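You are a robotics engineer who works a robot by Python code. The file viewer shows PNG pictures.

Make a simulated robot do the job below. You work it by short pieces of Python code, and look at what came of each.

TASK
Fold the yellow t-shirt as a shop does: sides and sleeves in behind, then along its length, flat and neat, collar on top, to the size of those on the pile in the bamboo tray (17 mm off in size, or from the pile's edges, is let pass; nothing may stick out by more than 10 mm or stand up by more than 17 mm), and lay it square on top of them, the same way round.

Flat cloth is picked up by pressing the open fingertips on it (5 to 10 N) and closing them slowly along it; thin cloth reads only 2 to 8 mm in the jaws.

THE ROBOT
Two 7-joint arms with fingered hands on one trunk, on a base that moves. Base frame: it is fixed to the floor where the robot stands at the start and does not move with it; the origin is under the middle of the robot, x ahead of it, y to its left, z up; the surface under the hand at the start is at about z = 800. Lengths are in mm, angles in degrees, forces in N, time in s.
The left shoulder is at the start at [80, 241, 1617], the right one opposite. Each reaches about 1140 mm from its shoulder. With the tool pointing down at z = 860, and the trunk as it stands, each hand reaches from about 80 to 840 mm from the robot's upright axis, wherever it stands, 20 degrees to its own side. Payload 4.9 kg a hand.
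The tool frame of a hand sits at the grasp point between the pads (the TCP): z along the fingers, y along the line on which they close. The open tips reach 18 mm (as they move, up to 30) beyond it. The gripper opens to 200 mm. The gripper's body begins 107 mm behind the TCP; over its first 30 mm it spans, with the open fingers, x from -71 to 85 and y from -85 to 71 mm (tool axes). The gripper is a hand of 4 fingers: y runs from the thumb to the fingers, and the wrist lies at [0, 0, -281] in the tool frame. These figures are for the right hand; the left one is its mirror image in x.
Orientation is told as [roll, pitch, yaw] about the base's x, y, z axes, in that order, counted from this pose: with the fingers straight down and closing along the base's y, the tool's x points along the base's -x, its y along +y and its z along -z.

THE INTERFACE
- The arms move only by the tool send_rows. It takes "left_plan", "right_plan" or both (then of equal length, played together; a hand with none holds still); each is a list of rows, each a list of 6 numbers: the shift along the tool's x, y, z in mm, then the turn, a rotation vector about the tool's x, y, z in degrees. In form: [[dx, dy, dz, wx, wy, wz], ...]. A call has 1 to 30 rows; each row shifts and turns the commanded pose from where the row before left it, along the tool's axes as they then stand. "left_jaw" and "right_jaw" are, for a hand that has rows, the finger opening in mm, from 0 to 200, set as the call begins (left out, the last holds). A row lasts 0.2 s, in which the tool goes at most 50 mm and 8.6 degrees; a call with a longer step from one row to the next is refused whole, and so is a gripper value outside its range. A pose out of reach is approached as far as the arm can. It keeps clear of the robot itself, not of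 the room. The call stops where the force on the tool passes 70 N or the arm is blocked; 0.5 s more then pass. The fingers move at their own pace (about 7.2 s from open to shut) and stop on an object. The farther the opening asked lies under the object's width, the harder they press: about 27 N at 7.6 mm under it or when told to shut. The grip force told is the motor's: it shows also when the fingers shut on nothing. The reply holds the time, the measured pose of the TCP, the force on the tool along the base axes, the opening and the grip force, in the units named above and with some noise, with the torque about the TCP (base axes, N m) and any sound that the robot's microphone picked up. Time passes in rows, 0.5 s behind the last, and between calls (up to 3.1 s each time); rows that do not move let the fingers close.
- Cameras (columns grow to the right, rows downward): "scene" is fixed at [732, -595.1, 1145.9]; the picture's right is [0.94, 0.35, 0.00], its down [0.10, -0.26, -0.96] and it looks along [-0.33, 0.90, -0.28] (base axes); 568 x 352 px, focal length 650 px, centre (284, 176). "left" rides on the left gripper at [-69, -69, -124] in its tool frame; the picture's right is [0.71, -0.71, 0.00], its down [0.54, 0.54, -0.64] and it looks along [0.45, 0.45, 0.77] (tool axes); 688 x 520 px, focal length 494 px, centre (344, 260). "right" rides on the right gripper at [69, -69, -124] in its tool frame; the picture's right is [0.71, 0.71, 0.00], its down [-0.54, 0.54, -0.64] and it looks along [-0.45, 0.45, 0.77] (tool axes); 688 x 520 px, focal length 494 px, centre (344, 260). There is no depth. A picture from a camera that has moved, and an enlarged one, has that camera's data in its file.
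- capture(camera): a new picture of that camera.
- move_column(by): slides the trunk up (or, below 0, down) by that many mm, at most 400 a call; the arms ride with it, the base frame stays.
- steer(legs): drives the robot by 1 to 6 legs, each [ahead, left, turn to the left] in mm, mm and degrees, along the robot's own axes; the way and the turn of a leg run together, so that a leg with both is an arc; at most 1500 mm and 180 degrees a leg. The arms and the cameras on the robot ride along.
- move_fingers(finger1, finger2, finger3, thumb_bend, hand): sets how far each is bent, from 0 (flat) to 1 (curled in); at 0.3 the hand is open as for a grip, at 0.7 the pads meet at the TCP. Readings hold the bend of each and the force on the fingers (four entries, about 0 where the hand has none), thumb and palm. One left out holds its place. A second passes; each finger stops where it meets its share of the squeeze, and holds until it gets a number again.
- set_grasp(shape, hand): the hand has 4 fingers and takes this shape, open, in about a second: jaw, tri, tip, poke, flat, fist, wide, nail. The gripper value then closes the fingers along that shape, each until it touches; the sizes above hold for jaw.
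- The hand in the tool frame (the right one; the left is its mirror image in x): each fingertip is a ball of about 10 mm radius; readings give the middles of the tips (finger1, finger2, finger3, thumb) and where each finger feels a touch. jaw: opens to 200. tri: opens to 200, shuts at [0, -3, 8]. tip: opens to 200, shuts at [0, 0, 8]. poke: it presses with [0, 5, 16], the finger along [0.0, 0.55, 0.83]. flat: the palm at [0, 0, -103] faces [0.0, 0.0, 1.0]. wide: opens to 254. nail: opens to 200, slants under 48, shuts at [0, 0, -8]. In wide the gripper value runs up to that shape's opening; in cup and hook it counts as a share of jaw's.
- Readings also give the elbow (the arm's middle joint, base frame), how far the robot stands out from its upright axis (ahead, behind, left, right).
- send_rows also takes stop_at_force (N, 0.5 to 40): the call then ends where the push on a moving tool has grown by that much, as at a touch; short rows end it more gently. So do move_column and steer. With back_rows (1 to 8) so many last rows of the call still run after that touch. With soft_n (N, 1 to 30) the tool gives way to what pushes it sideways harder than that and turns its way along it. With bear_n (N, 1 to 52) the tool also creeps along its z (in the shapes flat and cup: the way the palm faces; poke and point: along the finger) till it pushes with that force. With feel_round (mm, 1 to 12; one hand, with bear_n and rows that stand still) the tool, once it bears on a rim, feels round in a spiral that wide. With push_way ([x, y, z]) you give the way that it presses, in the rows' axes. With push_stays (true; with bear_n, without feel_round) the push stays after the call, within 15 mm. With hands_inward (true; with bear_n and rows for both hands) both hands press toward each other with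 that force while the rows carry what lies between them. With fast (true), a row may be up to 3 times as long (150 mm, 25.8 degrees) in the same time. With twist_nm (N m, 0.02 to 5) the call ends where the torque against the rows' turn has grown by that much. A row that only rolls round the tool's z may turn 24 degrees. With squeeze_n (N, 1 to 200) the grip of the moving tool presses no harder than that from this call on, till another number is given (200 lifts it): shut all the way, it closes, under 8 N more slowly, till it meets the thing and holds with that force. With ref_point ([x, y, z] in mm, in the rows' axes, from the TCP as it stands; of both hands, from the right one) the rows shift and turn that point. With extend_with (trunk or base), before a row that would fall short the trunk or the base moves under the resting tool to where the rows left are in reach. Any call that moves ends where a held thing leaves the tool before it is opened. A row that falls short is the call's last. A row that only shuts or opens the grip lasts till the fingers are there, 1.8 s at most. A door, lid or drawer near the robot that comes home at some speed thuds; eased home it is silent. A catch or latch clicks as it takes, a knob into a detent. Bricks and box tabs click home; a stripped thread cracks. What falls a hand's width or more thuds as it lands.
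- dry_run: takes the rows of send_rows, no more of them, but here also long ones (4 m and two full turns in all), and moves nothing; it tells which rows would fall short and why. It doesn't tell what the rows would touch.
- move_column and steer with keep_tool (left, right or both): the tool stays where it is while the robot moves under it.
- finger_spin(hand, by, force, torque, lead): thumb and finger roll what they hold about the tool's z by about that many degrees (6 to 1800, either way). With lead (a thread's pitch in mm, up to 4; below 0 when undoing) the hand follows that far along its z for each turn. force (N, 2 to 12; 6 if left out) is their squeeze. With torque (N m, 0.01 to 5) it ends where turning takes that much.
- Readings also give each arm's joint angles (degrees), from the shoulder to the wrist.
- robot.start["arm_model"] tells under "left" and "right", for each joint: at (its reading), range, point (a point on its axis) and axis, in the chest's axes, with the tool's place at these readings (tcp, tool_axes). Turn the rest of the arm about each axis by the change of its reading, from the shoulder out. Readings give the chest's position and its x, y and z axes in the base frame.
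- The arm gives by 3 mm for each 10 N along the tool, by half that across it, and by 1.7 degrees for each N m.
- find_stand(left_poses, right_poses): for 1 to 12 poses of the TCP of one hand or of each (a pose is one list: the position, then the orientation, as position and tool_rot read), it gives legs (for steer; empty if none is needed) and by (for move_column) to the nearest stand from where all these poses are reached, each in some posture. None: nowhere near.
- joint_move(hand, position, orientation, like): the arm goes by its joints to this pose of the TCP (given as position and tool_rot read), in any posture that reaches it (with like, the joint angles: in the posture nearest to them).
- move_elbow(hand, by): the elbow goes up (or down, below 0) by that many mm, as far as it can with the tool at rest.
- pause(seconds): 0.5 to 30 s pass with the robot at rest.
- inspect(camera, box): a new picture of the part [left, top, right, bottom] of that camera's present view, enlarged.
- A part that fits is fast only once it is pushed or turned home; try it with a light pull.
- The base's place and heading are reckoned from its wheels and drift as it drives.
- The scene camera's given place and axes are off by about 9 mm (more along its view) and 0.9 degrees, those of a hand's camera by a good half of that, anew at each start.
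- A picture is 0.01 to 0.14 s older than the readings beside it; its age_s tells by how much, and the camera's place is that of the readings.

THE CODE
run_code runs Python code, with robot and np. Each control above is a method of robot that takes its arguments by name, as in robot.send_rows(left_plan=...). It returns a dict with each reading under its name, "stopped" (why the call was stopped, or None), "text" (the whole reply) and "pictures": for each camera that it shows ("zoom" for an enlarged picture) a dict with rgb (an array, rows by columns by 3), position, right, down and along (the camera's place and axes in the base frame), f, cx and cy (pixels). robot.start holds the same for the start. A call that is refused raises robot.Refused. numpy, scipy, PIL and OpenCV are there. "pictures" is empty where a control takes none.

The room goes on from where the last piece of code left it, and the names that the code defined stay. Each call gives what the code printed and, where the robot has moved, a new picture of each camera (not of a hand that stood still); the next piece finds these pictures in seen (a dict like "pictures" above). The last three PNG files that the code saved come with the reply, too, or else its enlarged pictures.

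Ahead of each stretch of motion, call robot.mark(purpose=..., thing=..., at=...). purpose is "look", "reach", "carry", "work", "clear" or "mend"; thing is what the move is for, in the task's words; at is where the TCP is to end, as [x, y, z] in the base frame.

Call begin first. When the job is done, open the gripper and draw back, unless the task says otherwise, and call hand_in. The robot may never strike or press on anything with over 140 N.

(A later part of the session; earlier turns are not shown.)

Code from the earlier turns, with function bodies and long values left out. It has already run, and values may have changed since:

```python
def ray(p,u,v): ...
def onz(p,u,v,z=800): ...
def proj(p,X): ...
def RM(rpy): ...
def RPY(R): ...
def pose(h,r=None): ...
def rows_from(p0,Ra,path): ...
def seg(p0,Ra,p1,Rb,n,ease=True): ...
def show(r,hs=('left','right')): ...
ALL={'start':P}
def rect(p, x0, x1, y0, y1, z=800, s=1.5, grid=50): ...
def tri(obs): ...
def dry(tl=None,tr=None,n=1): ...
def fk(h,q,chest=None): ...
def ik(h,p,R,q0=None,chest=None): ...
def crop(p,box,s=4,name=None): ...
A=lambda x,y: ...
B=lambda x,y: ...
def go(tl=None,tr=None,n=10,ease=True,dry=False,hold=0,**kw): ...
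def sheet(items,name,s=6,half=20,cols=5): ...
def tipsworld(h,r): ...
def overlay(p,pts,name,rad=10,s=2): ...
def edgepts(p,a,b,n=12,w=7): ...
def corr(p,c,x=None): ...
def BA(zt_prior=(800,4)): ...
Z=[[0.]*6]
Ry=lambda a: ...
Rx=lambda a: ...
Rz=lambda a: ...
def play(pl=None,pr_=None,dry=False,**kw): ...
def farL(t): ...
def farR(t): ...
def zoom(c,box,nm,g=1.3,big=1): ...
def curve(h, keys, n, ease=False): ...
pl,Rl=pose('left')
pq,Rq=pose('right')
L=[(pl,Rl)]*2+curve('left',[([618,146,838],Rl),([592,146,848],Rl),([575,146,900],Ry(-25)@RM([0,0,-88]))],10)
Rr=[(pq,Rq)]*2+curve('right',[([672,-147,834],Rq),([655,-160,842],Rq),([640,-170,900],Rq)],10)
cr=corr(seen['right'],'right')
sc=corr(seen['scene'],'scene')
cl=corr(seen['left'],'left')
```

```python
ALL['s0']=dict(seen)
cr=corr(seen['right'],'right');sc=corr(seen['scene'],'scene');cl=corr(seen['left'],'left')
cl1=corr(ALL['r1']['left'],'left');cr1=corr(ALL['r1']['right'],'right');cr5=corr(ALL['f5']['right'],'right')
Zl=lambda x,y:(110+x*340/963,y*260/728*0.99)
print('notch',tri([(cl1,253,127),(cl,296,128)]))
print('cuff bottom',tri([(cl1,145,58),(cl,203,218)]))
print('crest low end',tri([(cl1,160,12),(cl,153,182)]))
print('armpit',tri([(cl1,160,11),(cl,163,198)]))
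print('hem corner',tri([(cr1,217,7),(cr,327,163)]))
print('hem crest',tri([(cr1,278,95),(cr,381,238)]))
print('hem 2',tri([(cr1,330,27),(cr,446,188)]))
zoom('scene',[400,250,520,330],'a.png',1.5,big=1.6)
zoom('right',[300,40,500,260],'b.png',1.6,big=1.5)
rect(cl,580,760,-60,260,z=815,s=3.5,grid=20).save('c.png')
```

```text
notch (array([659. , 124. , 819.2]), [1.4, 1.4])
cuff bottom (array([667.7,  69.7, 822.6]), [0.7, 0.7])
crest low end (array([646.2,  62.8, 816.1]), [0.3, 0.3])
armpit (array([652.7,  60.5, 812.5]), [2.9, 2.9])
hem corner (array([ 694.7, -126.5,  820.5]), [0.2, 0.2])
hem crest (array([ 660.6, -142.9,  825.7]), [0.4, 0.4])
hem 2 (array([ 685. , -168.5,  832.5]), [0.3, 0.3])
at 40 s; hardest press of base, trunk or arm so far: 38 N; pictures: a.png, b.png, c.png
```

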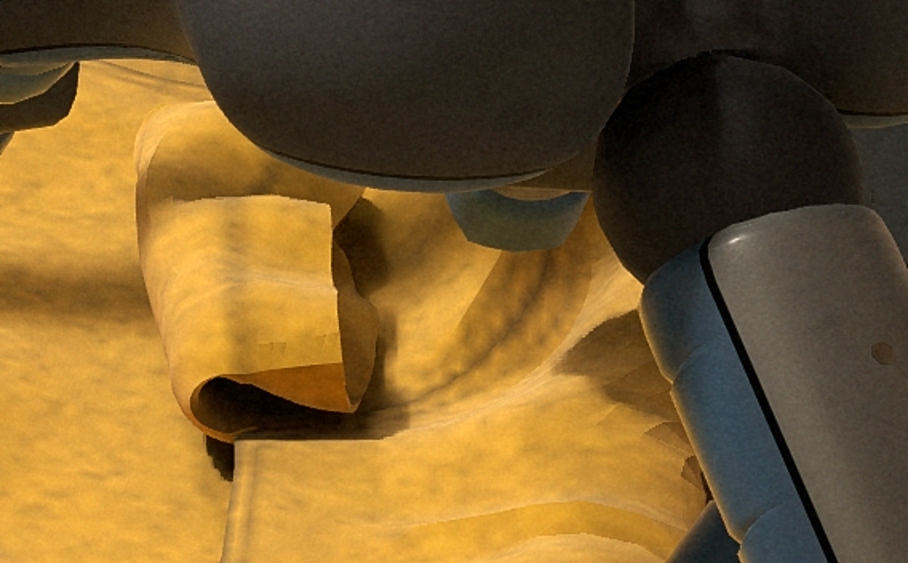

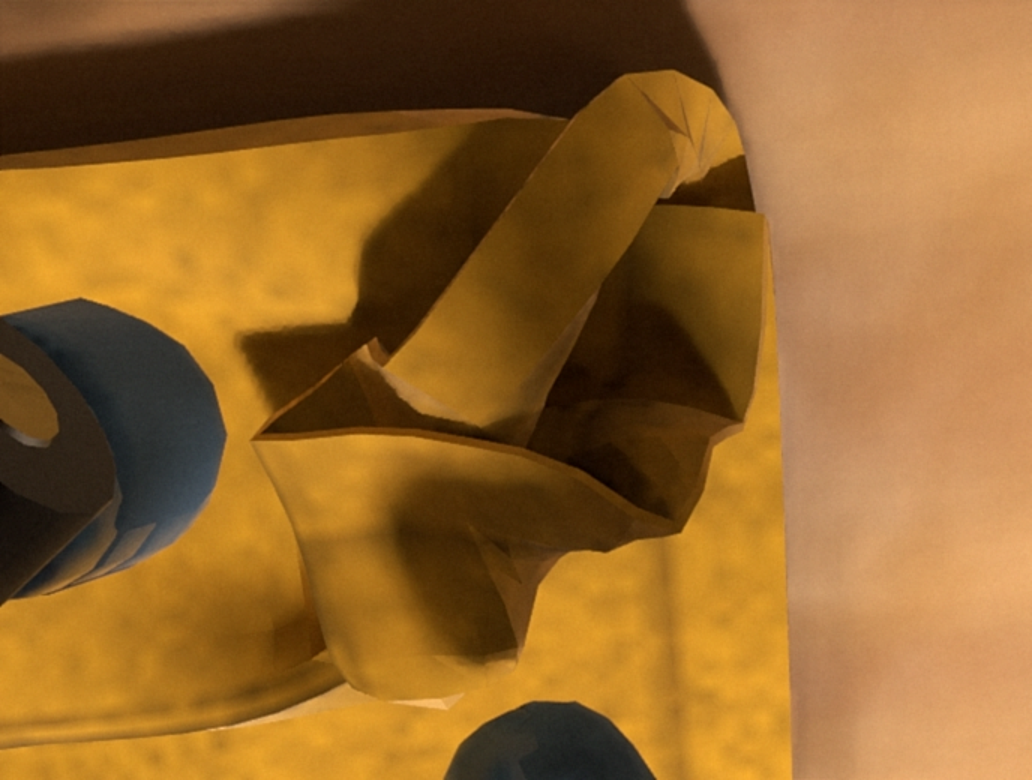

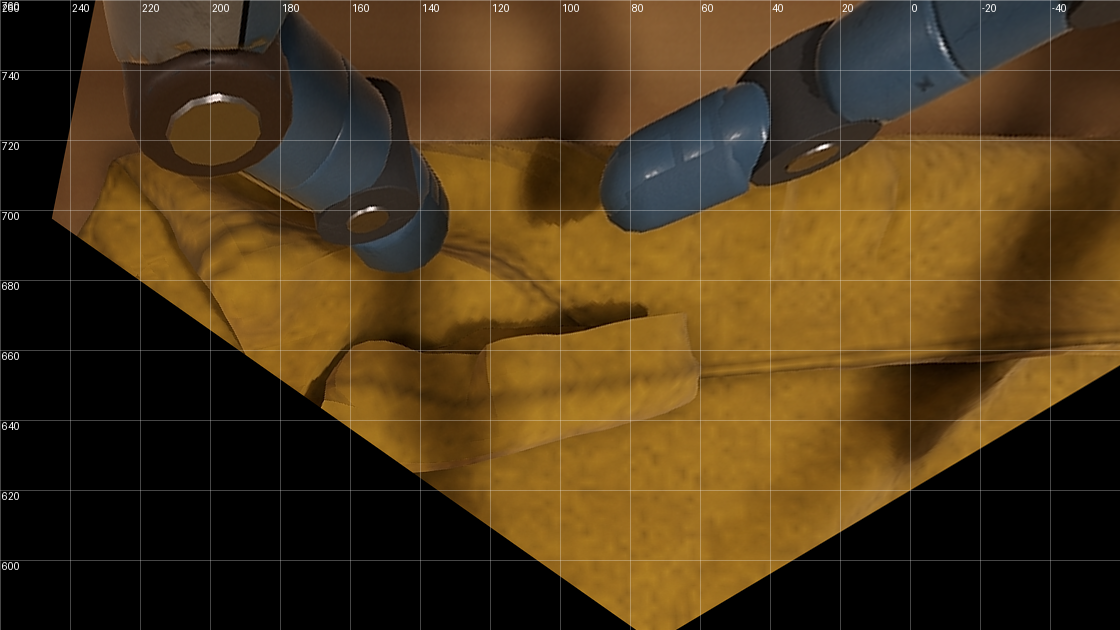

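```python
robot.mark(purpose='mend',thing='curled cuff and hem corner of the yellow t-shirt',at=[630,118,827])
RLs=RM([0,0,-170]);RRs=RM([0,0,55])
L=curve('left',[([686,122,827.5],RLs)],11,True)
Rr=curve('right',[([708,-112,850],RM([0,0,75])),([712,-106,828],RRs)],11)[0:0] or (seg(*pose('right'),[711,-107,852],RM([0,0,68]),8,False)+seg([711,-107,852],RM([0,0,68]),[712,-106,828],RRs,3,False))
L+=seg([686,122,827.5],RLs,[632,116,827],RLs,7,False)
Rr+=seg([712,-106,828],RRs,[680,-147,827.5],RRs,7,False)
r=play(L,Rr,right_jaw=14)
```

```text
t 43.8 stopped None
left pos [632.2, 115.2, 826.7] rot [0.2, 0.0, -169.7] F [1.2, -0.2, 0.7] w 36.8 gf 0.1 ff [0.0, 0.1, 0.0, 0.0, 0.1, 0.0] 
   tips [[-144.2, 0.8, -11.0], [-0.5, 28.2, 7.9], [146.4, 0.2, -13.2], [0.4, -28.4, 8.3]] q [7.0, 15.5, -24.6, 90.6, 6.8, -104.3, -61.1]
right pos [681.0, -147.2, 827.8] rot [-0.1, 0.3, 55.3] F [-1.0, -0.2, 1.6] w 13.2 gf 0.0 ff [0.0, 0.0, 0.1, 0.1, 0.0, 0.1] 
   tips [[145.5, 0.4, -12.9], [-0.2, 16.1, 7.8], [-146.2, -0.5, -12.6], [-0.1, -15.8, 7.8]] q [38.1, 53.9, -95.7, 82.8, 54.0, -81.3, -95.8]
at 44 s; hardest press of base, trunk or arm so far: 38 N; pictures: scene, right, left
```

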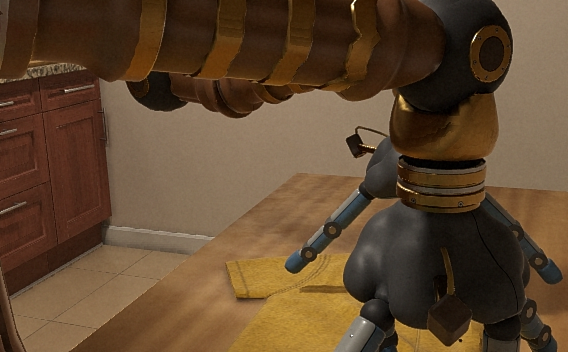

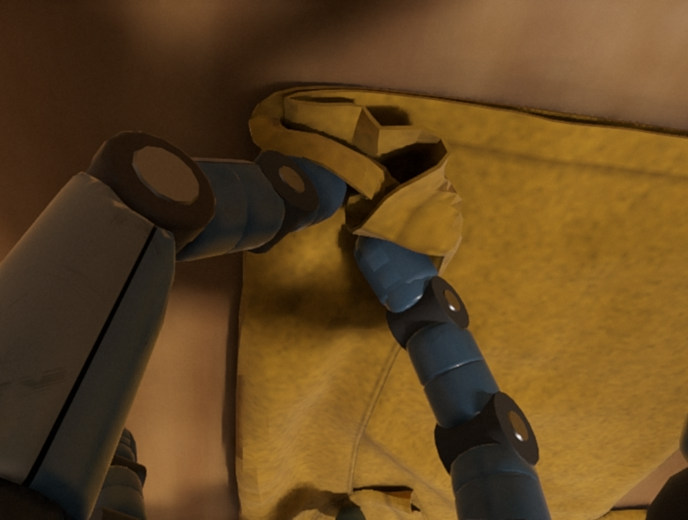

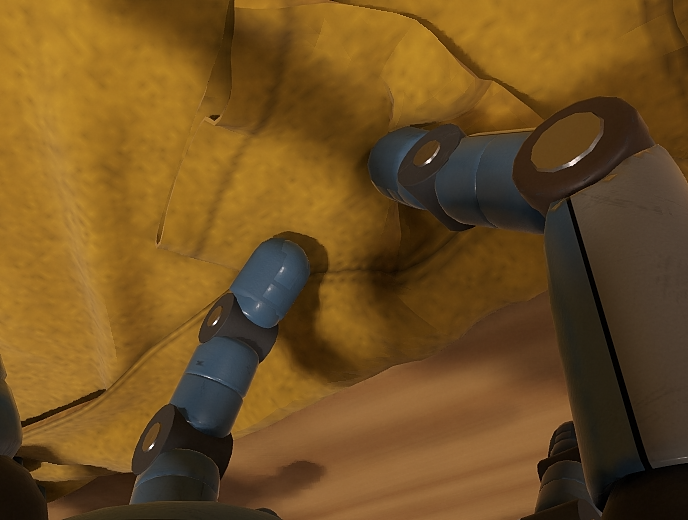

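```python
ALL['s1']=dict(seen)
cr=corr(seen['right'],'right');sc=corr(seen['scene'],'scene');cl=corr(seen['left'],'left')
rect(cl,520,760,-200,220,z=808,s=3,grid=20).save('a.png')
rect(cr,560,760,-220,160,z=808,s=3,grid=20).save('b.png')
zoom('right',[230,60,490,290],'c.png',1.6,big=1.4)
```

```text
at 44 s; hardest press of base, trunk or arm so far: 38 N; pictures: a.png, b.png, c.png
```

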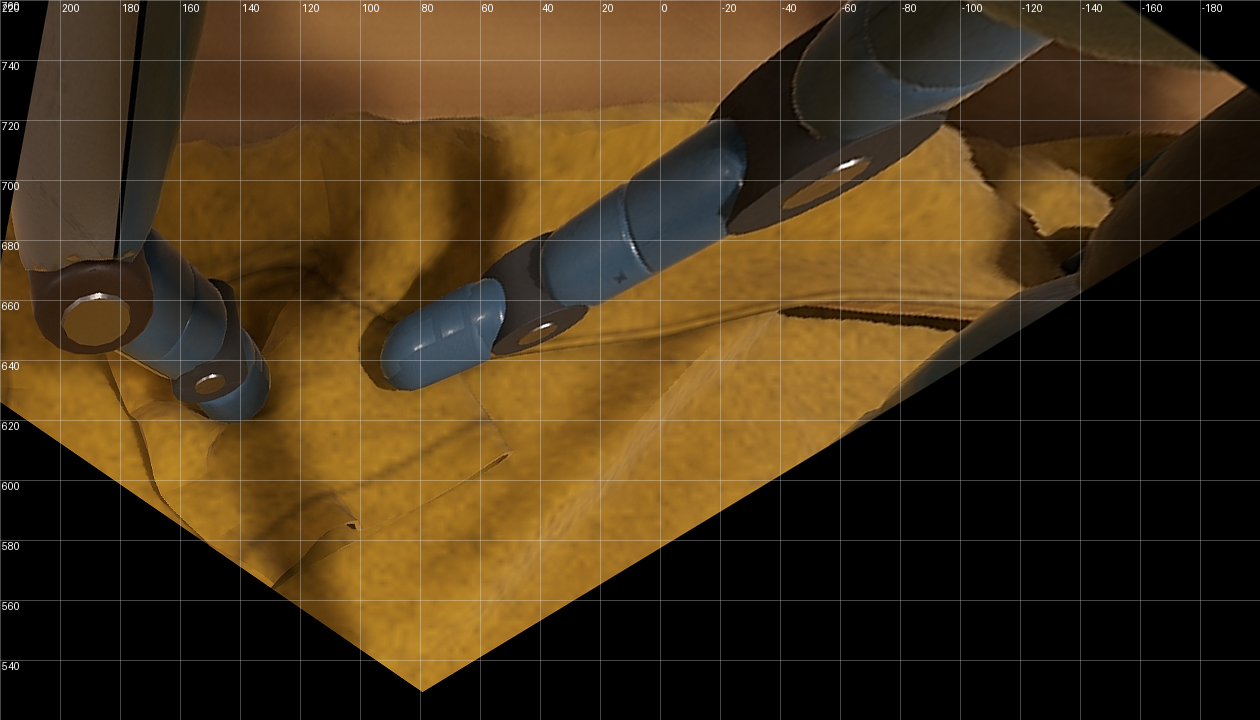

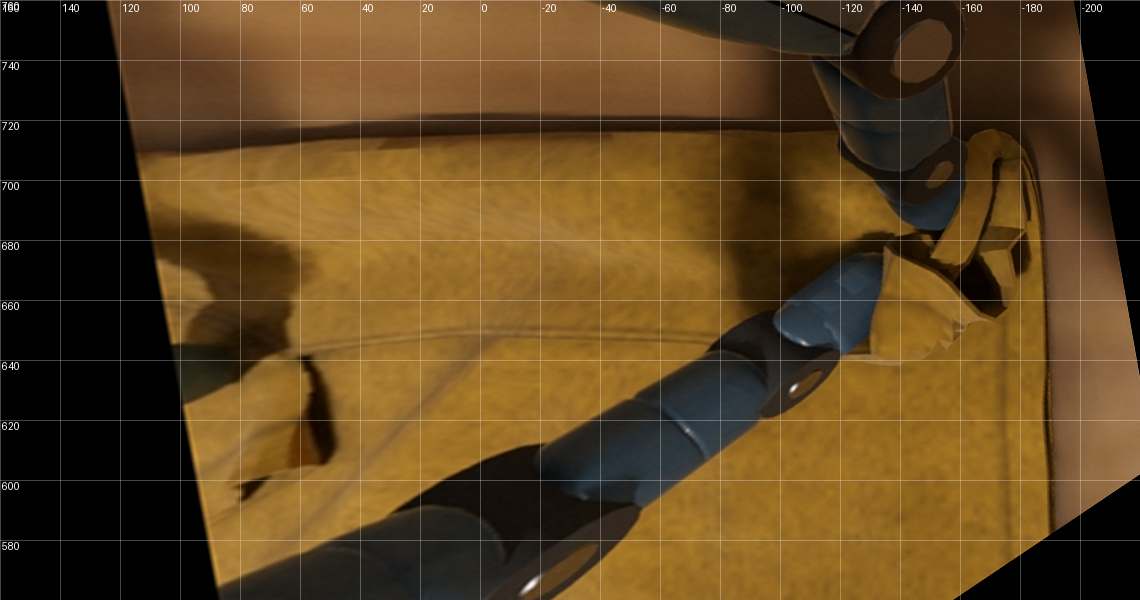

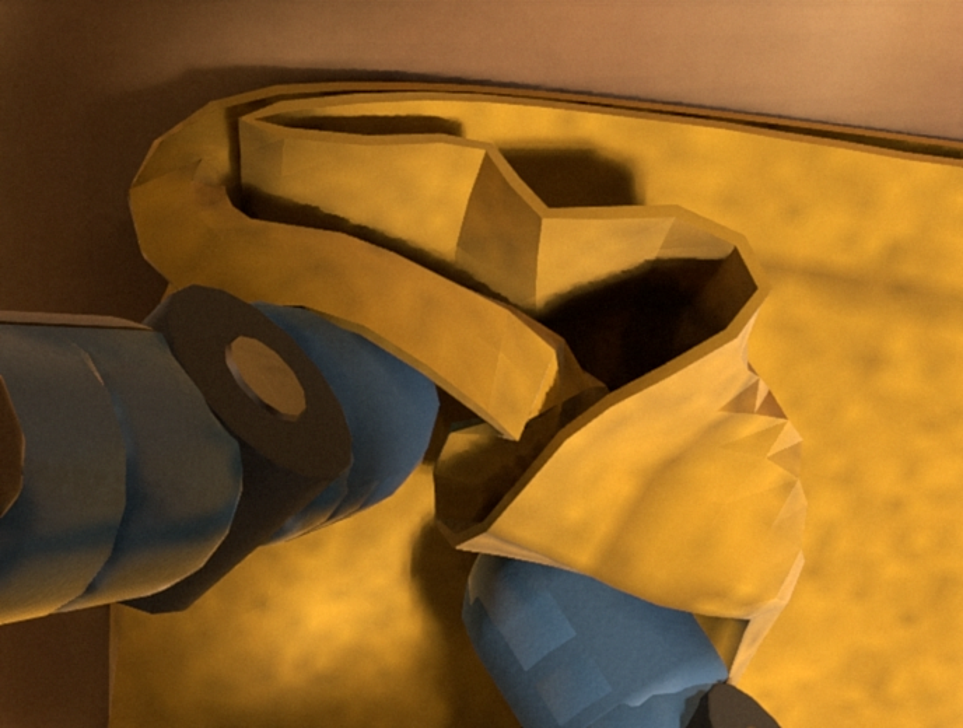

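```python
robot.mark(purpose='mend',thing='hold the far flap of the yellow t-shirt down',at=[692,40,824])
r=play(curve('left',[([634,112,845],RM([0,0,-172])),([690,42,850],RM([0,0,-178]))],7,True),None)
r=robot.set_grasp(shape='tip',hand='left');show(r,('left',))
r=play(curve('left',[([692,40,830],RM([0,0,-178]))],3,True),None)
r=robot.send_rows(left_plan=Z*6,bear_n=6);show(r)
```

```text
t 46.0 stopped None
left pos [689.7, 42.0, 850.2] rot [-0.3, 0.5, -178.1] F [0.0, -0.4, -0.7] w 36.8 gf 0.1 ff [0.0, 0.1, 0.0, 0.0, 0.0, 0.0] 
   tips [[-144.2, 0.8, -11.0], [-0.5, 28.2, 7.9], [146.4, 0.2, -13.2], [0.4, -28.4, 8.3]] q [-0.4, 26.4, -26.5, 79.1, 11.2, -102.3, -61.1]
right pos [680.5, -147.3, 828.1] rot [-0.1, 0.3, 55.3] F [-1.0, -0.2, 1.5] w 13.2 gf 0.1 ff [0.0, 0.1, 0.1, 0.0, 0.1, 0.1] 
   tips [[145.5, 0.4, -12.9], [-0.2, 16.1, 7.8], [-146.2, -0.5, -12.6], [-0.1, -15.8, 7.8]] q [38.2, 53.9, -95.8, 83.0, 54.0, -81.3, -95.7]
t 46.9 stopped None
left pos [690.0, 42.1, 850.1] rot [-0.2, 0.5, -178.1] F [0.0, -0.5, -0.7] w 101.0 gf 0.0 ff [0.0, 0.1, 0.1, 0.0, 0.0, 0.1] 
   tips [[-144.2, 0.8, -11.0], [-0.7, 59.7, 8.3], [146.4, 0.2, -13.2], [0.1, -61.4, 8.0]] q [-0.3, 26.4, -26.5, 79.2, 11.2, -102.3, -61.2]
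t 48.3 stopped None
left pos [692.2, 40.1, 829.7] rot [-0.1, -0.1, -178.1] F [0.8, 0.2, 0.0] w 199.1 gf 0.1 ff [0.1, 0.0, 0.0, 0.1, 0.2, 0.0] 
   tips [[-144.2, 0.8, -11.0], [-0.1, 109.3, 7.9], [146.4, 0.2, -13.2], [-0.6, -109.5, 8.2]] q [-0.8, 26.7, -26.4, 75.7, 11.6, -99.6, -61.3]
right pos [680.6, -147.4, 828.0] rot [-0.1, 0.3, 55.3] F [-0.9, -0.1, 1.4] w 13.2 gf 0.0 ff [0.1, 0.0, 0.0, 0.0, 0.1, 0.0] 
   tips [[145.5, 0.4, -12.9], [-0.2, 16.1, 7.8], [-146.2, -0.5, -12.6], [-0.1, -15.8, 7.8]] q [38.2, 53.9, -95.8, 82.9, 54.0, -81.3, -95.7]
t 50.0 stopped None
left pos [692.4, 39.7, 821.0] rot [0.0, 0.0, -178.0] F [0.7, 0.2, 4.5] w 199.3 gf 0.0 ff [0.0, 0.0, 0.0, 0.0, 0.0, 0.0] 
   tips [[-144.2, 0.8, -11.0], [-0.9, 110.9, 7.5], [146.4, 0.2, -13.2], [-0.1, -109.8, 8.2]] q [-0.9, 26.7, -26.4, 74.6, 11.6, -98.4, -61.4]
right pos [680.6, -147.4, 828.0] rot [-0.1, 0.3, 55.3] F [-1.0, -0.2, 1.4] w 13.2 gf 0.1 ff [0.1, 0.0, 0.0, 0.1, 0.1, 0.0] 
   tips [[145.5, 0.4, -12.9], [-0.2, 16.1, 7.8], [-146.2, -0.5, -12.6], [-0.1, -15.8, 7.8]] q [38.1, 53.9, -95.8, 82.9, 54.0, -81.3, -95.8]
at 50 s; hardest press of base, trunk or arm so far: 38 N; pictures: scene, left
```

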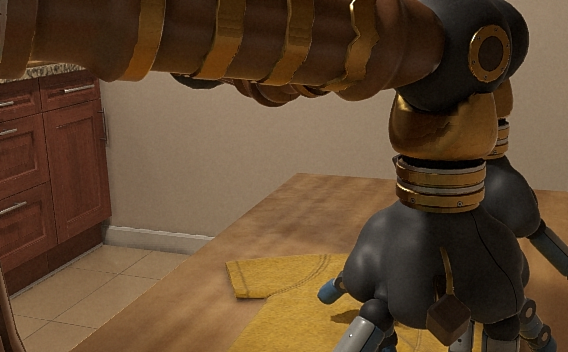

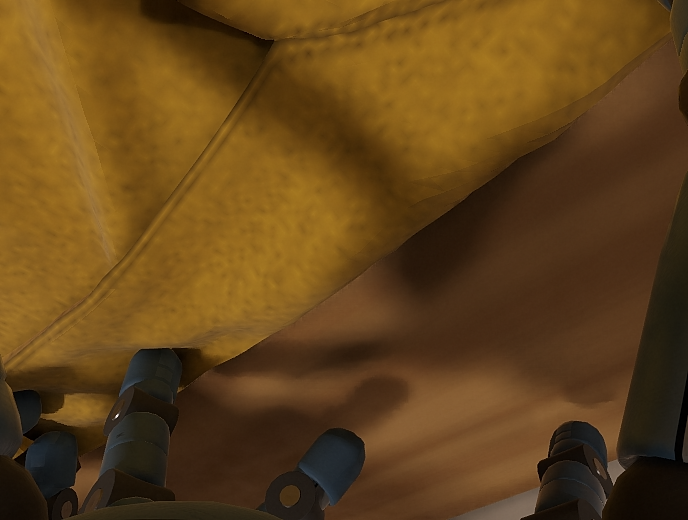

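```python
robot.mark(purpose='mend',thing='curled hem corner of the yellow t-shirt',at=[655,-190,828])
r=play(None,curve('right',[([655,-190,828],RRs)],8))
zoom('right',[230,100,560,380],'c.png',1.6,big=1.4)
```

```text
t 52.5 stopped None
left pos [692.0, 39.3, 820.9] rot [0.1, 0.0, -178.1] F [0.8, -0.6, 4.2] w 198.9 gf 0.0 ff [0.1, 0.0, 0.1, 0.0, 0.0, 0.0] 
   tips [[-144.2, 0.8, -11.0], [0.0, 110.2, 7.9], [146.4, 0.2, -13.2], [-0.1, -109.8, 8.2]] q [-0.9, 26.6, -26.4, 74.6, 11.6, -98.4, -61.5]
right pos [654.6, -190.5, 827.9] rot [-0.4, -0.3, 54.8] F [-1.4, -0.6, 3.1] w 13.2 gf 0.0 ff [0.0, 0.1, 0.1, 0.1, 0.0, 0.1] 
   tips [[145.5, 0.4, -12.9], [-0.2, 16.1, 7.8], [-146.2, -0.5, -12.6], [-0.1, -15.8, 7.8]] q [46.6, 53.1, -99.1, 89.2, 52.3, -81.7, -96.5]
at 53 s; hardest press of base, trunk or arm so far: 38 N; pictures: scene, right, c.png
```

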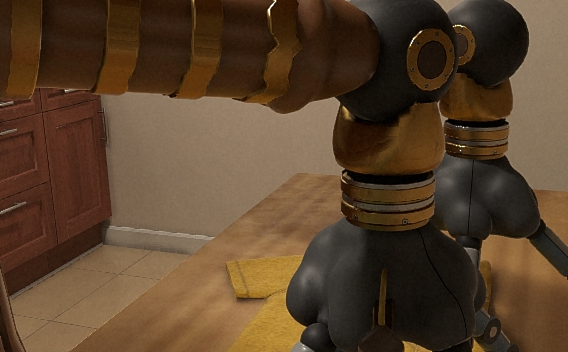

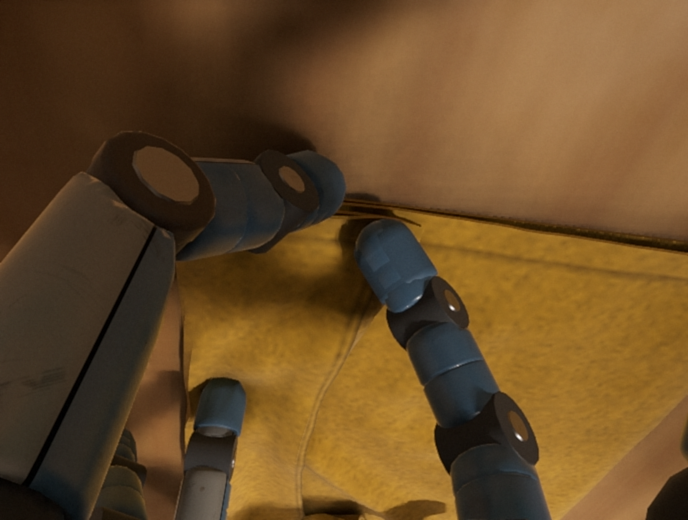

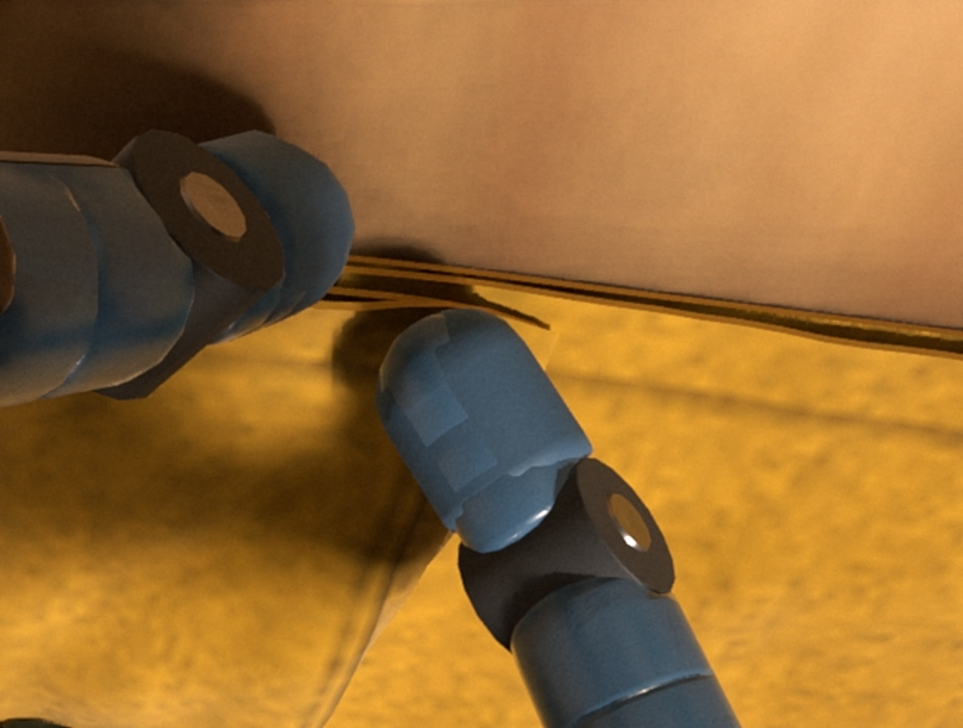

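```python
robot.mark(purpose='clear',thing='far flap of the yellow t-shirt',at=[692,40,940])
r=robot.move_column(by=120);show(r)
ALL['o1']=dict(seen) if False else None
```

```text
t 54.5 stopped None
left pos [692.4, 40.0, 938.8] rot [-0.1, 0.0, -178.0] F [-0.7, 0.0, 1.3] w 199.5 gf 0.0 ff [0.0, 0.0, 0.1, 0.1, 0.0, 0.0] 
   tips [[-144.2, 0.8, -11.0], [0.0, 110.2, 7.9], [146.4, 0.2, -13.2], [-0.1, -109.8, 8.2]] q [-0.8, 26.6, -26.6, 74.4, 11.5, -98.1, -61.4]
right pos [654.8, -190.0, 947.1] rot [-0.3, -0.2, 54.8] F [-0.5, -0.1, -0.7] w 13.2 gf 0.1 ff [0.0, 0.0, 0.0, 0.0, 0.1, 0.0] 
   tips [[145.5, 0.4, -12.9], [-0.2, 16.1, 7.8], [-146.2, -0.5, -12.6], [-0.1, -15.8, 7.8]] q [46.5, 53.3, -99.5, 89.1, 52.5, -81.4, -96.3]
at 55 s; hardest press of base, trunk or arm so far: 38 N; pictures: scene, right, left
```

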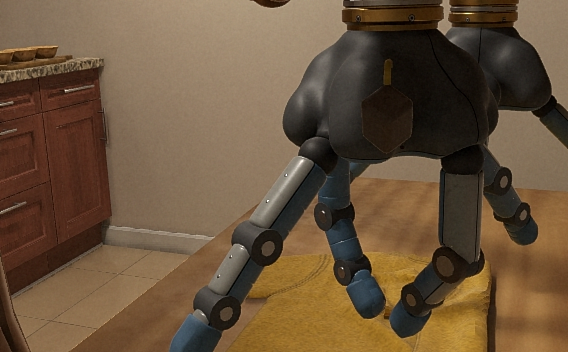

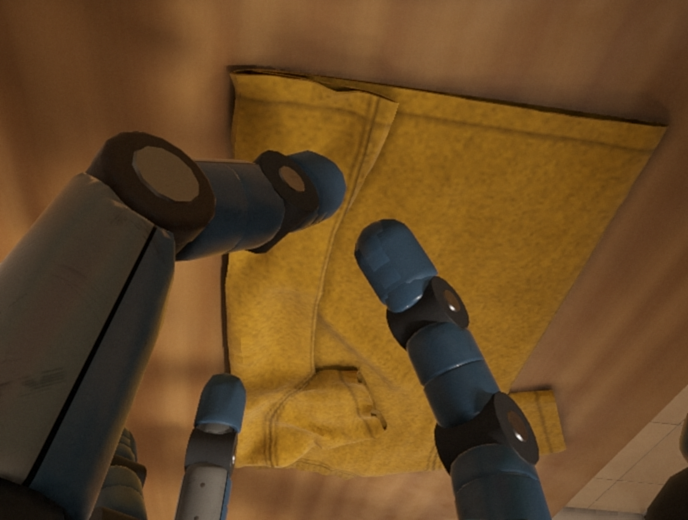

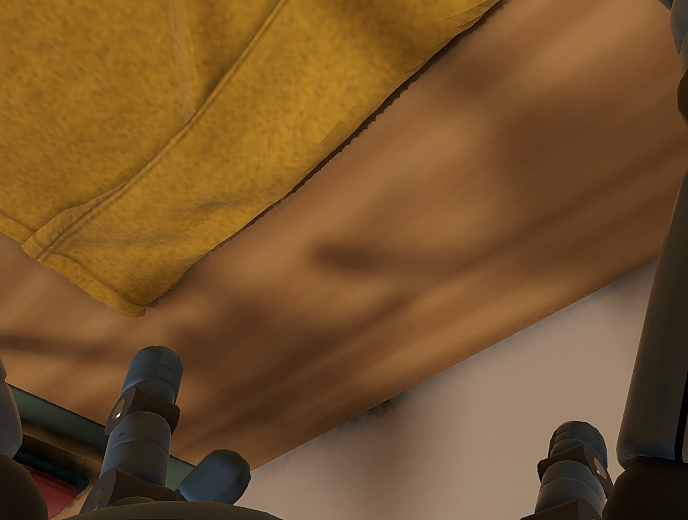

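```python
ALL['o1']=dict(seen)
cr=corr(seen['right'],'right');sc=corr(seen['scene'],'scene');cl=corr(seen['left'],'left')
rect(cr,340,760,-230,290,z=804,s=2.4,grid=20).save('a.png')
rect(cl,560,760,-230,140,z=805,s=2.4,grid=20).save('b.png')
for uv,z in [((667,127),801),((566,451),802),((551,390),806),((511,392),801),((231,70),804),((398,103),805)]: print(uv,onz(cr,*uv,z).round(0))
print(tri([(cr,231,71),(cl,144,316)]),tri([(cr,398,103),(cl,22,246)]))
print(onz(sc,491,264,805),onz(sc,490,350,805),onz(sc,230,350,801))
```

```text
(667, 127) [ 471. -191.  801.]
(566, 451) [368. 154. 802.]
(551, 390) [432.  52. 806.]
(511, 392) [462.  68. 801.]
(231, 70) [ 719. -182.  804.]
(398, 103) [ 627. -180.  805.]
(array([ 718.1, -183.7,  809. ]), [0.2, 0.2]) (array([ 627.6, -182.6,  810.8]), [0.4, 0.4])
[710.43598468 244.19280801 805.        ] [721.24642771  19.59404836 805.        ] [471.4568701  -57.92685901 801.        ]
at 55 s; hardest press of base, trunk or arm so far: 38 N; pictures: a.png, b.png
```

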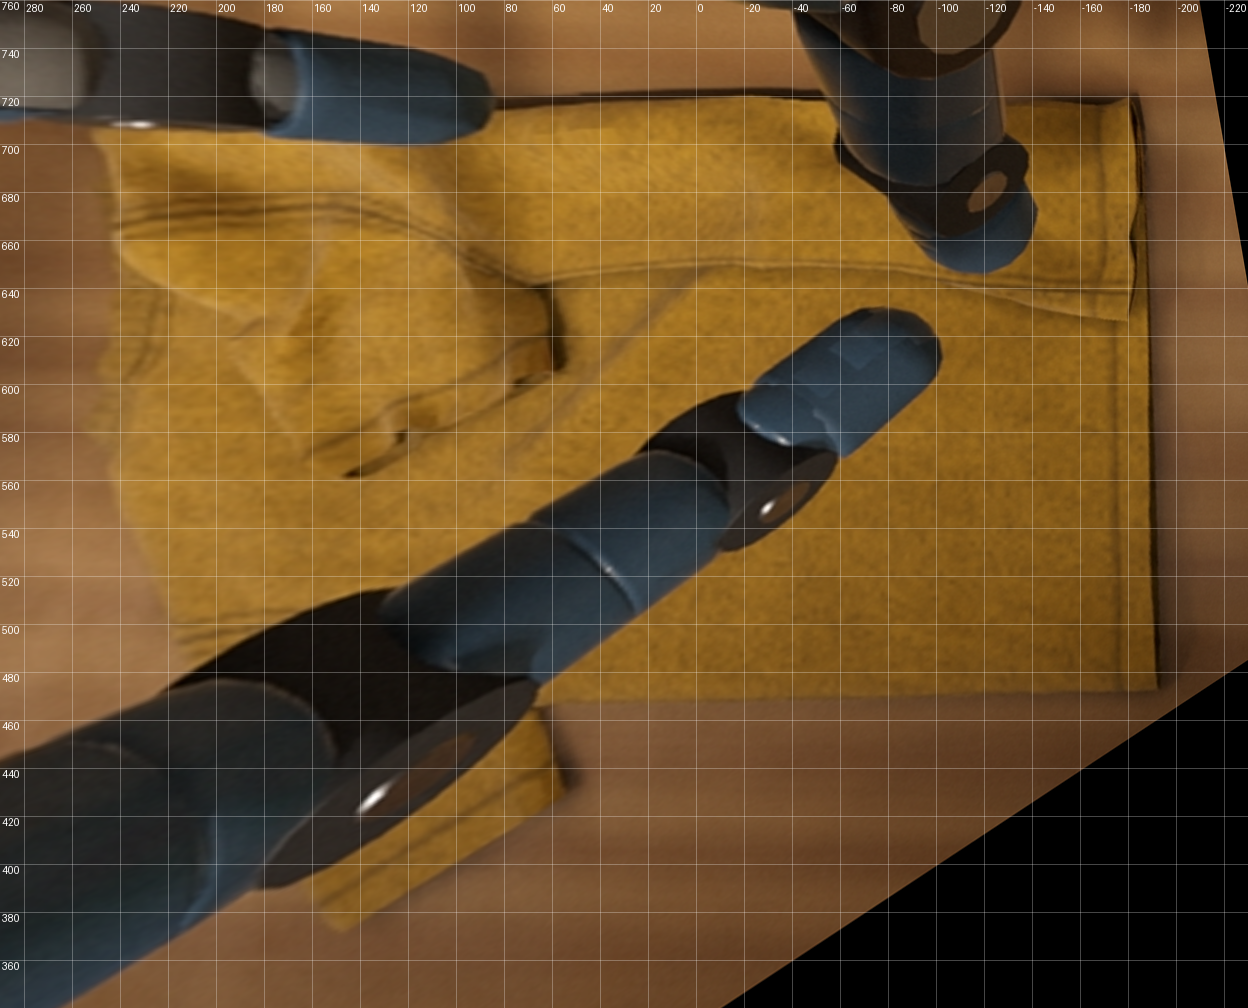

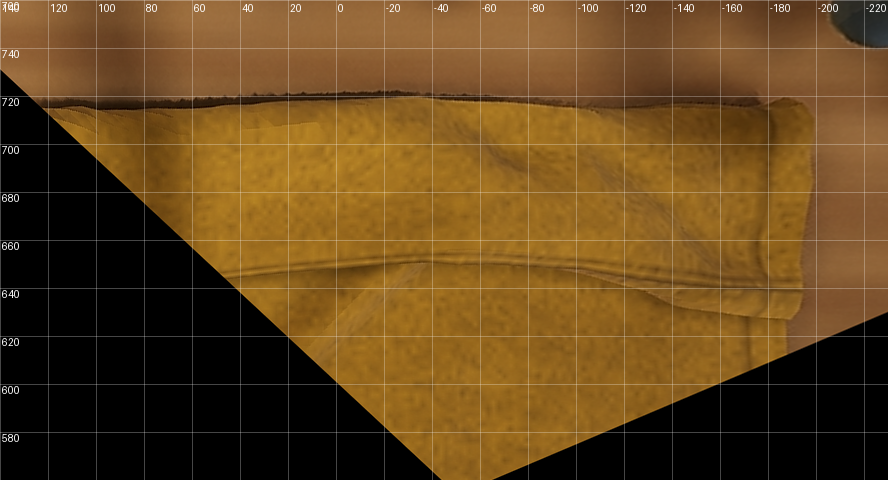

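```python
robot.mark(purpose='reach',thing='near sleeve and hem corner of the yellow t-shirt',at=[409,146,821])
L=curve('left',[([540,105,915],RM([0,0,-134])),([409,146,845],RM([0,0,-90]))],27,True)
Rr=curve('right',[([560,-172,910],RM([0,0,27])),([481.5,-155,845],RM([0,0,0]))],27,True)
r=play(L,Rr,left_jaw=36,right_jaw=36)
```

```text
t 60.5 stopped None
left pos [408.0, 145.9, 847.3] rot [0.0, 0.1, -89.8] F [0.6, -0.3, 0.4] w 36.8 gf 0.0 ff [0.0, 0.1, 0.1, 0.0, 0.0, 0.0] 
   tips [[-145.6, -0.4, -13.1], [-0.7, 27.1, 8.5], [146.4, 0.2, -13.2], [0.3, -28.3, 8.6]] q [7.3, -15.9, -17.7, 108.6, -4.9, -93.2, 9.6]
right pos [481.8, -154.9, 845.8] rot [0.1, 0.1, -0.2] F [-0.9, 0.0, 0.7] w 36.3 gf 0.0 ff [0.1, 0.0, 0.0, 0.0, 0.1, 0.0] 
   tips [[145.5, 0.4, -12.9], [0.2, 27.2, 8.7], [-146.2, -0.5, -12.6], [-0.4, -28.0, 7.4]] q [70.7, 32.7, -116.8, 100.4, 29.0, -84.9, -42.4]
at 61 s; hardest press of base, trunk or arm so far: 38 N; pictures: scene, right, left
```

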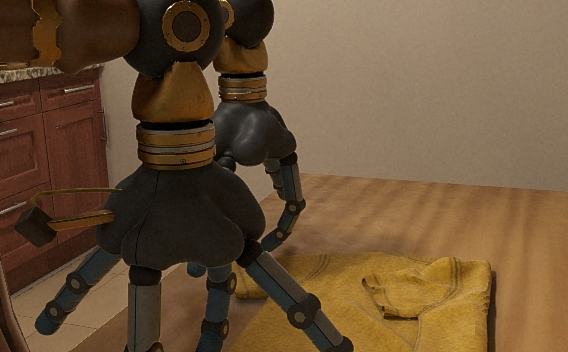

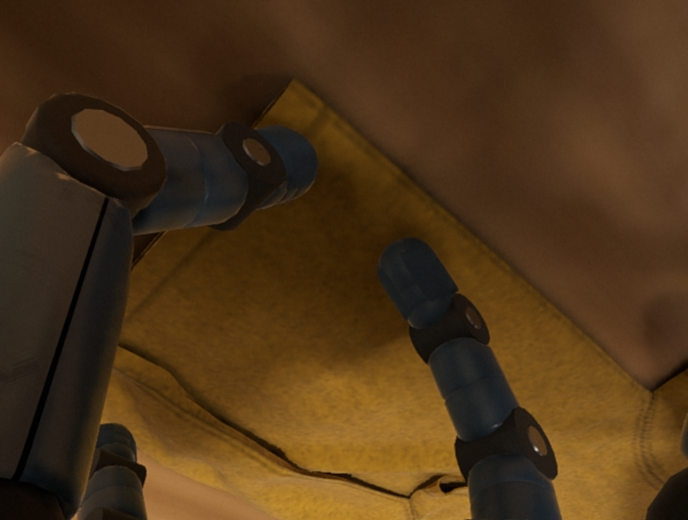

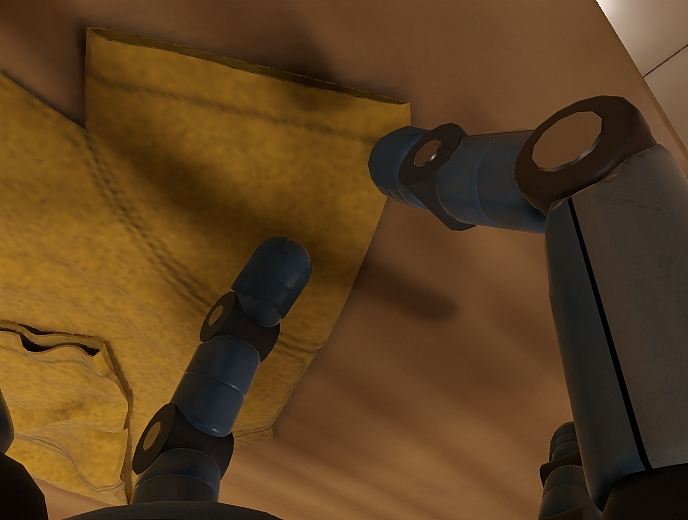

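```python
ALL['h2']=dict(seen)
cr=corr(seen['right'],'right');sc=corr(seen['scene'],'scene');cl=corr(seen['left'],'left')
print('hem',onz(cr,294,78,801).round(1),onz(cr,500,255,801).round(1),'pit',onz(cr,653,391,801).round(1),onz(cl,86,127,801).round(1))
print('tip',onz(cl,410,103,802).round(1),'cuffb',onz(cl,87,28,806).round(1),'top edge',onz(cl,385,200,802).round(1),onz(cl,330,335,802).round(1))
print(tri([(cl,410,103),(corr(ALL['f4']['scene'],'scene'),224.5,261.5),(corr(ALL['o1']['right'],'right'),566,451)]))
zoom('scene',[340,240,510,345],'a.png',1.4,big=1.6)
```

```text
hem [ 470.9 -192.6  801. ] [466.2 -77.3 801. ] pit [462.2  69.1 801. ] [462.4  67.9 801. ]
tip [372.  144.3 802. ] cuffb [427.5  52.8 806. ] top edge [405.3 168.5 802. ] [480.1 210.1 802. ]
(array([372. , 144.2, 805.2]), [1.2, 1.5, 2.7])
at 61 s; hardest press of base, trunk or arm so far: 38 N; pictures: a.png
```

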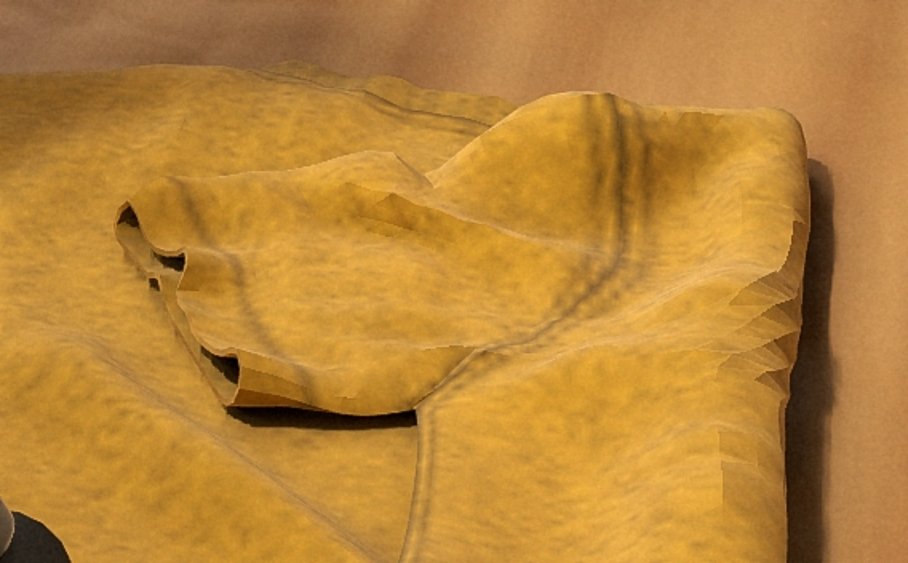

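```python
robot.mark(purpose='work',thing='pinch the near side of the yellow t-shirt',at=[431,141.5,820])
r=go(([412.5,141.5,826],[0,0,-90]),([480,-155,826],[0,0,2]),n=3)
r=robot.send_rows(left_plan=Z*6,right_plan=Z*6,bear_n=7);show(r)
r=robot.send_rows(left_plan=[[0,3.2,0,0,0,0]]*6+Z*3,right_plan=[[0,3.1,0,0,0,0]]*6+Z*3,left_jaw=0,right_jaw=0,bear_n=7,squeeze_n=15);show(r)
zoom('left',[200,120,440,300],'a.png',1.6);zoom('right',[250,120,490,300],'b.png',1.8)
```

```text
t 61.5 stopped None
left pos [412.3, 141.3, 826.2] rot [-0.1, -0.3, -89.9] F [-0.4, 0.2, 0.4] w 36.8 gf 0.1 ff [0.0, 0.0, 0.1, 0.1, 0.0, 0.0] 
   tips [[-145.6, -0.4, -13.1], [-0.7, 27.1, 8.5], [146.4, 0.2, -13.2], [0.3, -28.3, 8.6]] q [7.3, -15.1, -17.9, 105.0, -4.3, -90.5, 10.1]
right pos [479.9, -154.4, 825.8] rot [0.2, 0.3, 1.9] F [-1.1, -0.5, 0.0] w 36.3 gf 0.0 ff [0.1, 0.0, 0.0, 0.0, 0.0, 0.0] 
   tips [[145.5, 0.4, -12.9], [0.2, 27.2, 8.7], [-146.2, -0.5, -12.6], [-0.4, -28.0, 7.4]] q [69.8, 32.7, -117.6, 97.6, 29.1, -82.2, -44.3]
t 63.0 stopped None
left pos [412.3, 140.9, 820.4] rot [-0.1, -0.3, -89.9] F [-0.6, -0.5, 8.7] w 34.9 gf 0.0 ff [0.0, 0.1, 0.0, 0.0, 0.0, 0.1] 
   tips [[-145.6, -0.4, -13.1], [-0.7, 27.1, 8.5], [146.4, 0.2, -13.2], [-0.4, -26.7, 8.1]] q [7.3, -14.9, -17.9, 103.9, -4.2, -89.7, 10.2]
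right pos [479.6, -154.4, 820.4] rot [0.1, 0.2, 1.9] F [-2.0, -2.6, 6.5] w 35.5 gf 0.2 ff [0.0, 0.0, 0.1, 0.0, 0.0, 0.1] 
   tips [[145.5, 0.4, -12.9], [0.1, 27.7, 8.1], [-146.2, -0.5, -12.6], [0.0, -27.2, 7.5]] q [69.5, 32.4, -117.5, 96.6, 28.8, -81.6, -44.4]
t 65.4 stopped None
left pos [431.7, 141.3, 822.0] rot [0.0, -0.2, -89.9] F [-0.9, -2.0, 6.1] w 0.0 gf 15.0 ff [0.1, 0.1, 0.0, 0.0, 0.1, 0.0] 
   tips [[-134.1, -0.8, -3.4], [0.2, 10.4, 10.1], [135.0, 0.6, -5.9], [0.1, -8.0, 8.6]] q [7.3, -12.5, -18.2, 102.3, -3.6, -90.2, 10.5]
right pos [478.7, -135.8, 821.2] rot [0.2, 0.2, 1.9] F [-0.4, -1.4, 6.4] w 0.0 gf 15.3 ff [0.0, 0.0, 0.0, 0.0, 0.0, 0.0] 
   tips [[131.7, 0.0, -2.5], [-0.3, 9.0, 8.9], [-132.0, 0.0, -2.6], [0.8, -9.9, 9.3]] q [67.6, 31.2, -116.6, 96.4, 28.1, -82.2, -43.3]
at 66 s; hardest press of base, trunk or arm so far: 38 N; pictures: scene, right, left, a.png, b.png
```

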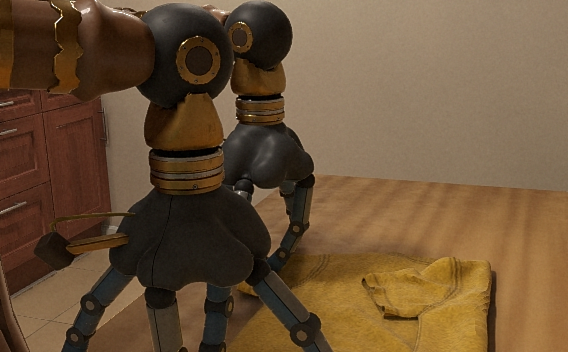

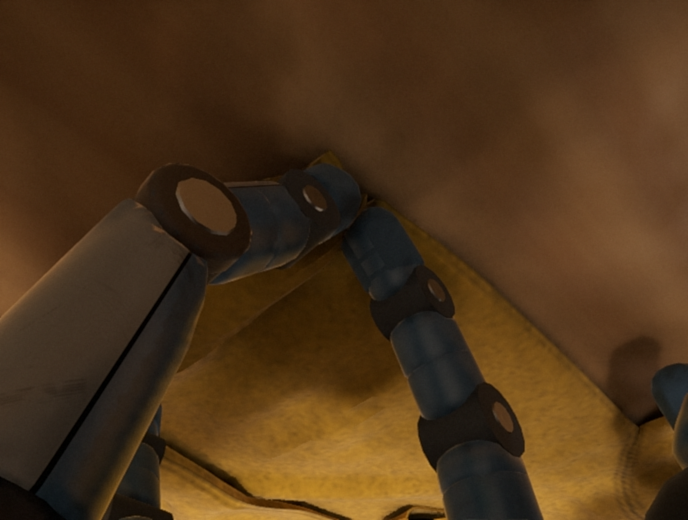

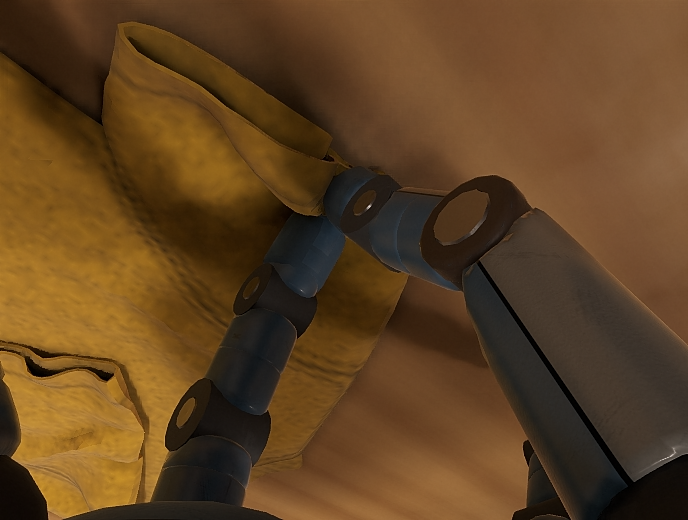

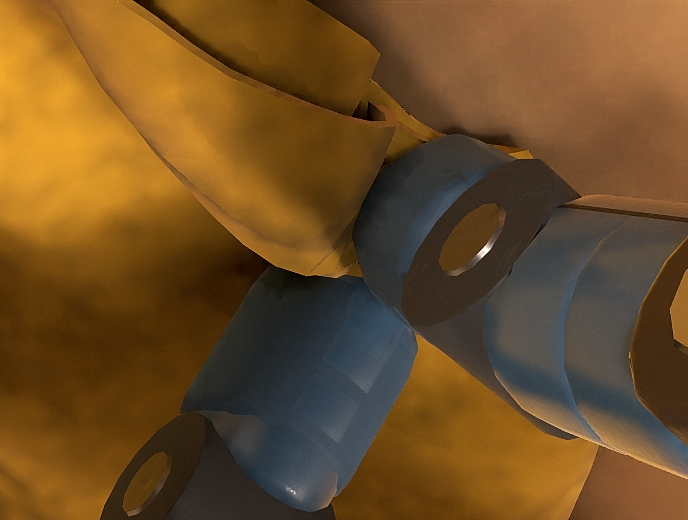

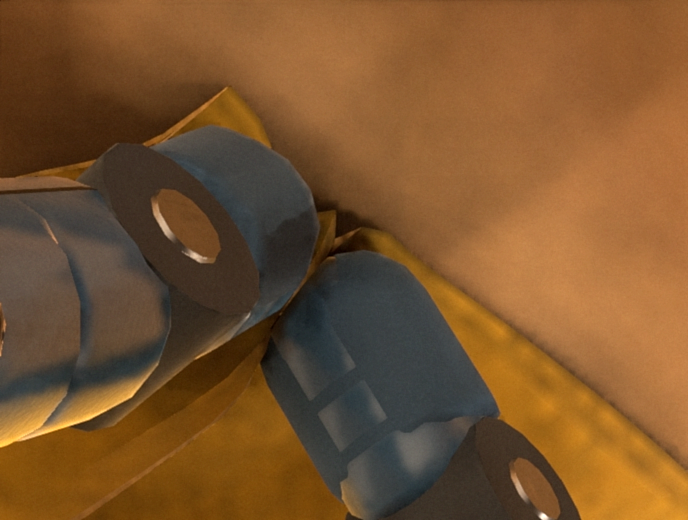

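```python
robot.mark(purpose='work',thing='fold the near side and sleeve of the yellow t-shirt in',at=[618,143,842])
RL=RM([0,0,-90])
kl=[([470,142,876],RL),([526,142,898],RL),([575,143,872],RL),([616,143,843],RL)]
kr=[([496,-139,856],RM([0,0,-40])),([528,-143,860],RM([0,0,-80])),([553,-146,848],RM([0,0,-106])),([572,-148,836],RM([0,0,-122]))]
r=play(curve('left',kl,22),curve('right',kr,22))
```

```text
t 70.4 stopped None
left pos [616.2, 142.6, 839.0] rot [-0.2, 0.1, -90.3] F [-0.7, -0.2, 0.2] w 0.0 gf 14.9 ff [0.1, 0.0, 0.0, 0.0, 0.0, 0.0] 
   tips [[-115.8, -0.6, 6.8], [0.2, 10.4, 10.1], [115.6, 0.1, 5.8], [0.1, -8.0, 8.6]] q [5.1, 11.9, -19.2, 79.6, 3.8, -90.8, 13.6]
right pos [573.1, -147.4, 833.8] rot [0.1, -0.1, -121.9] F [-4.7, 0.3, 2.6] w 0.0 gf 15.2 ff [0.0, 0.0, 0.0, 0.0, 0.0, 0.0] 
   tips [[115.0, 0.2, 6.4], [-0.3, 9.0, 8.9], [-115.9, -0.1, 7.0], [0.0, -8.9, 8.4]] q [47.2, 12.4, -69.8, 86.2, 11.4, -90.4, 54.1]
at 71 s; hardest press of base, trunk or arm so far: 38 N; pictures: scene, right, left
```

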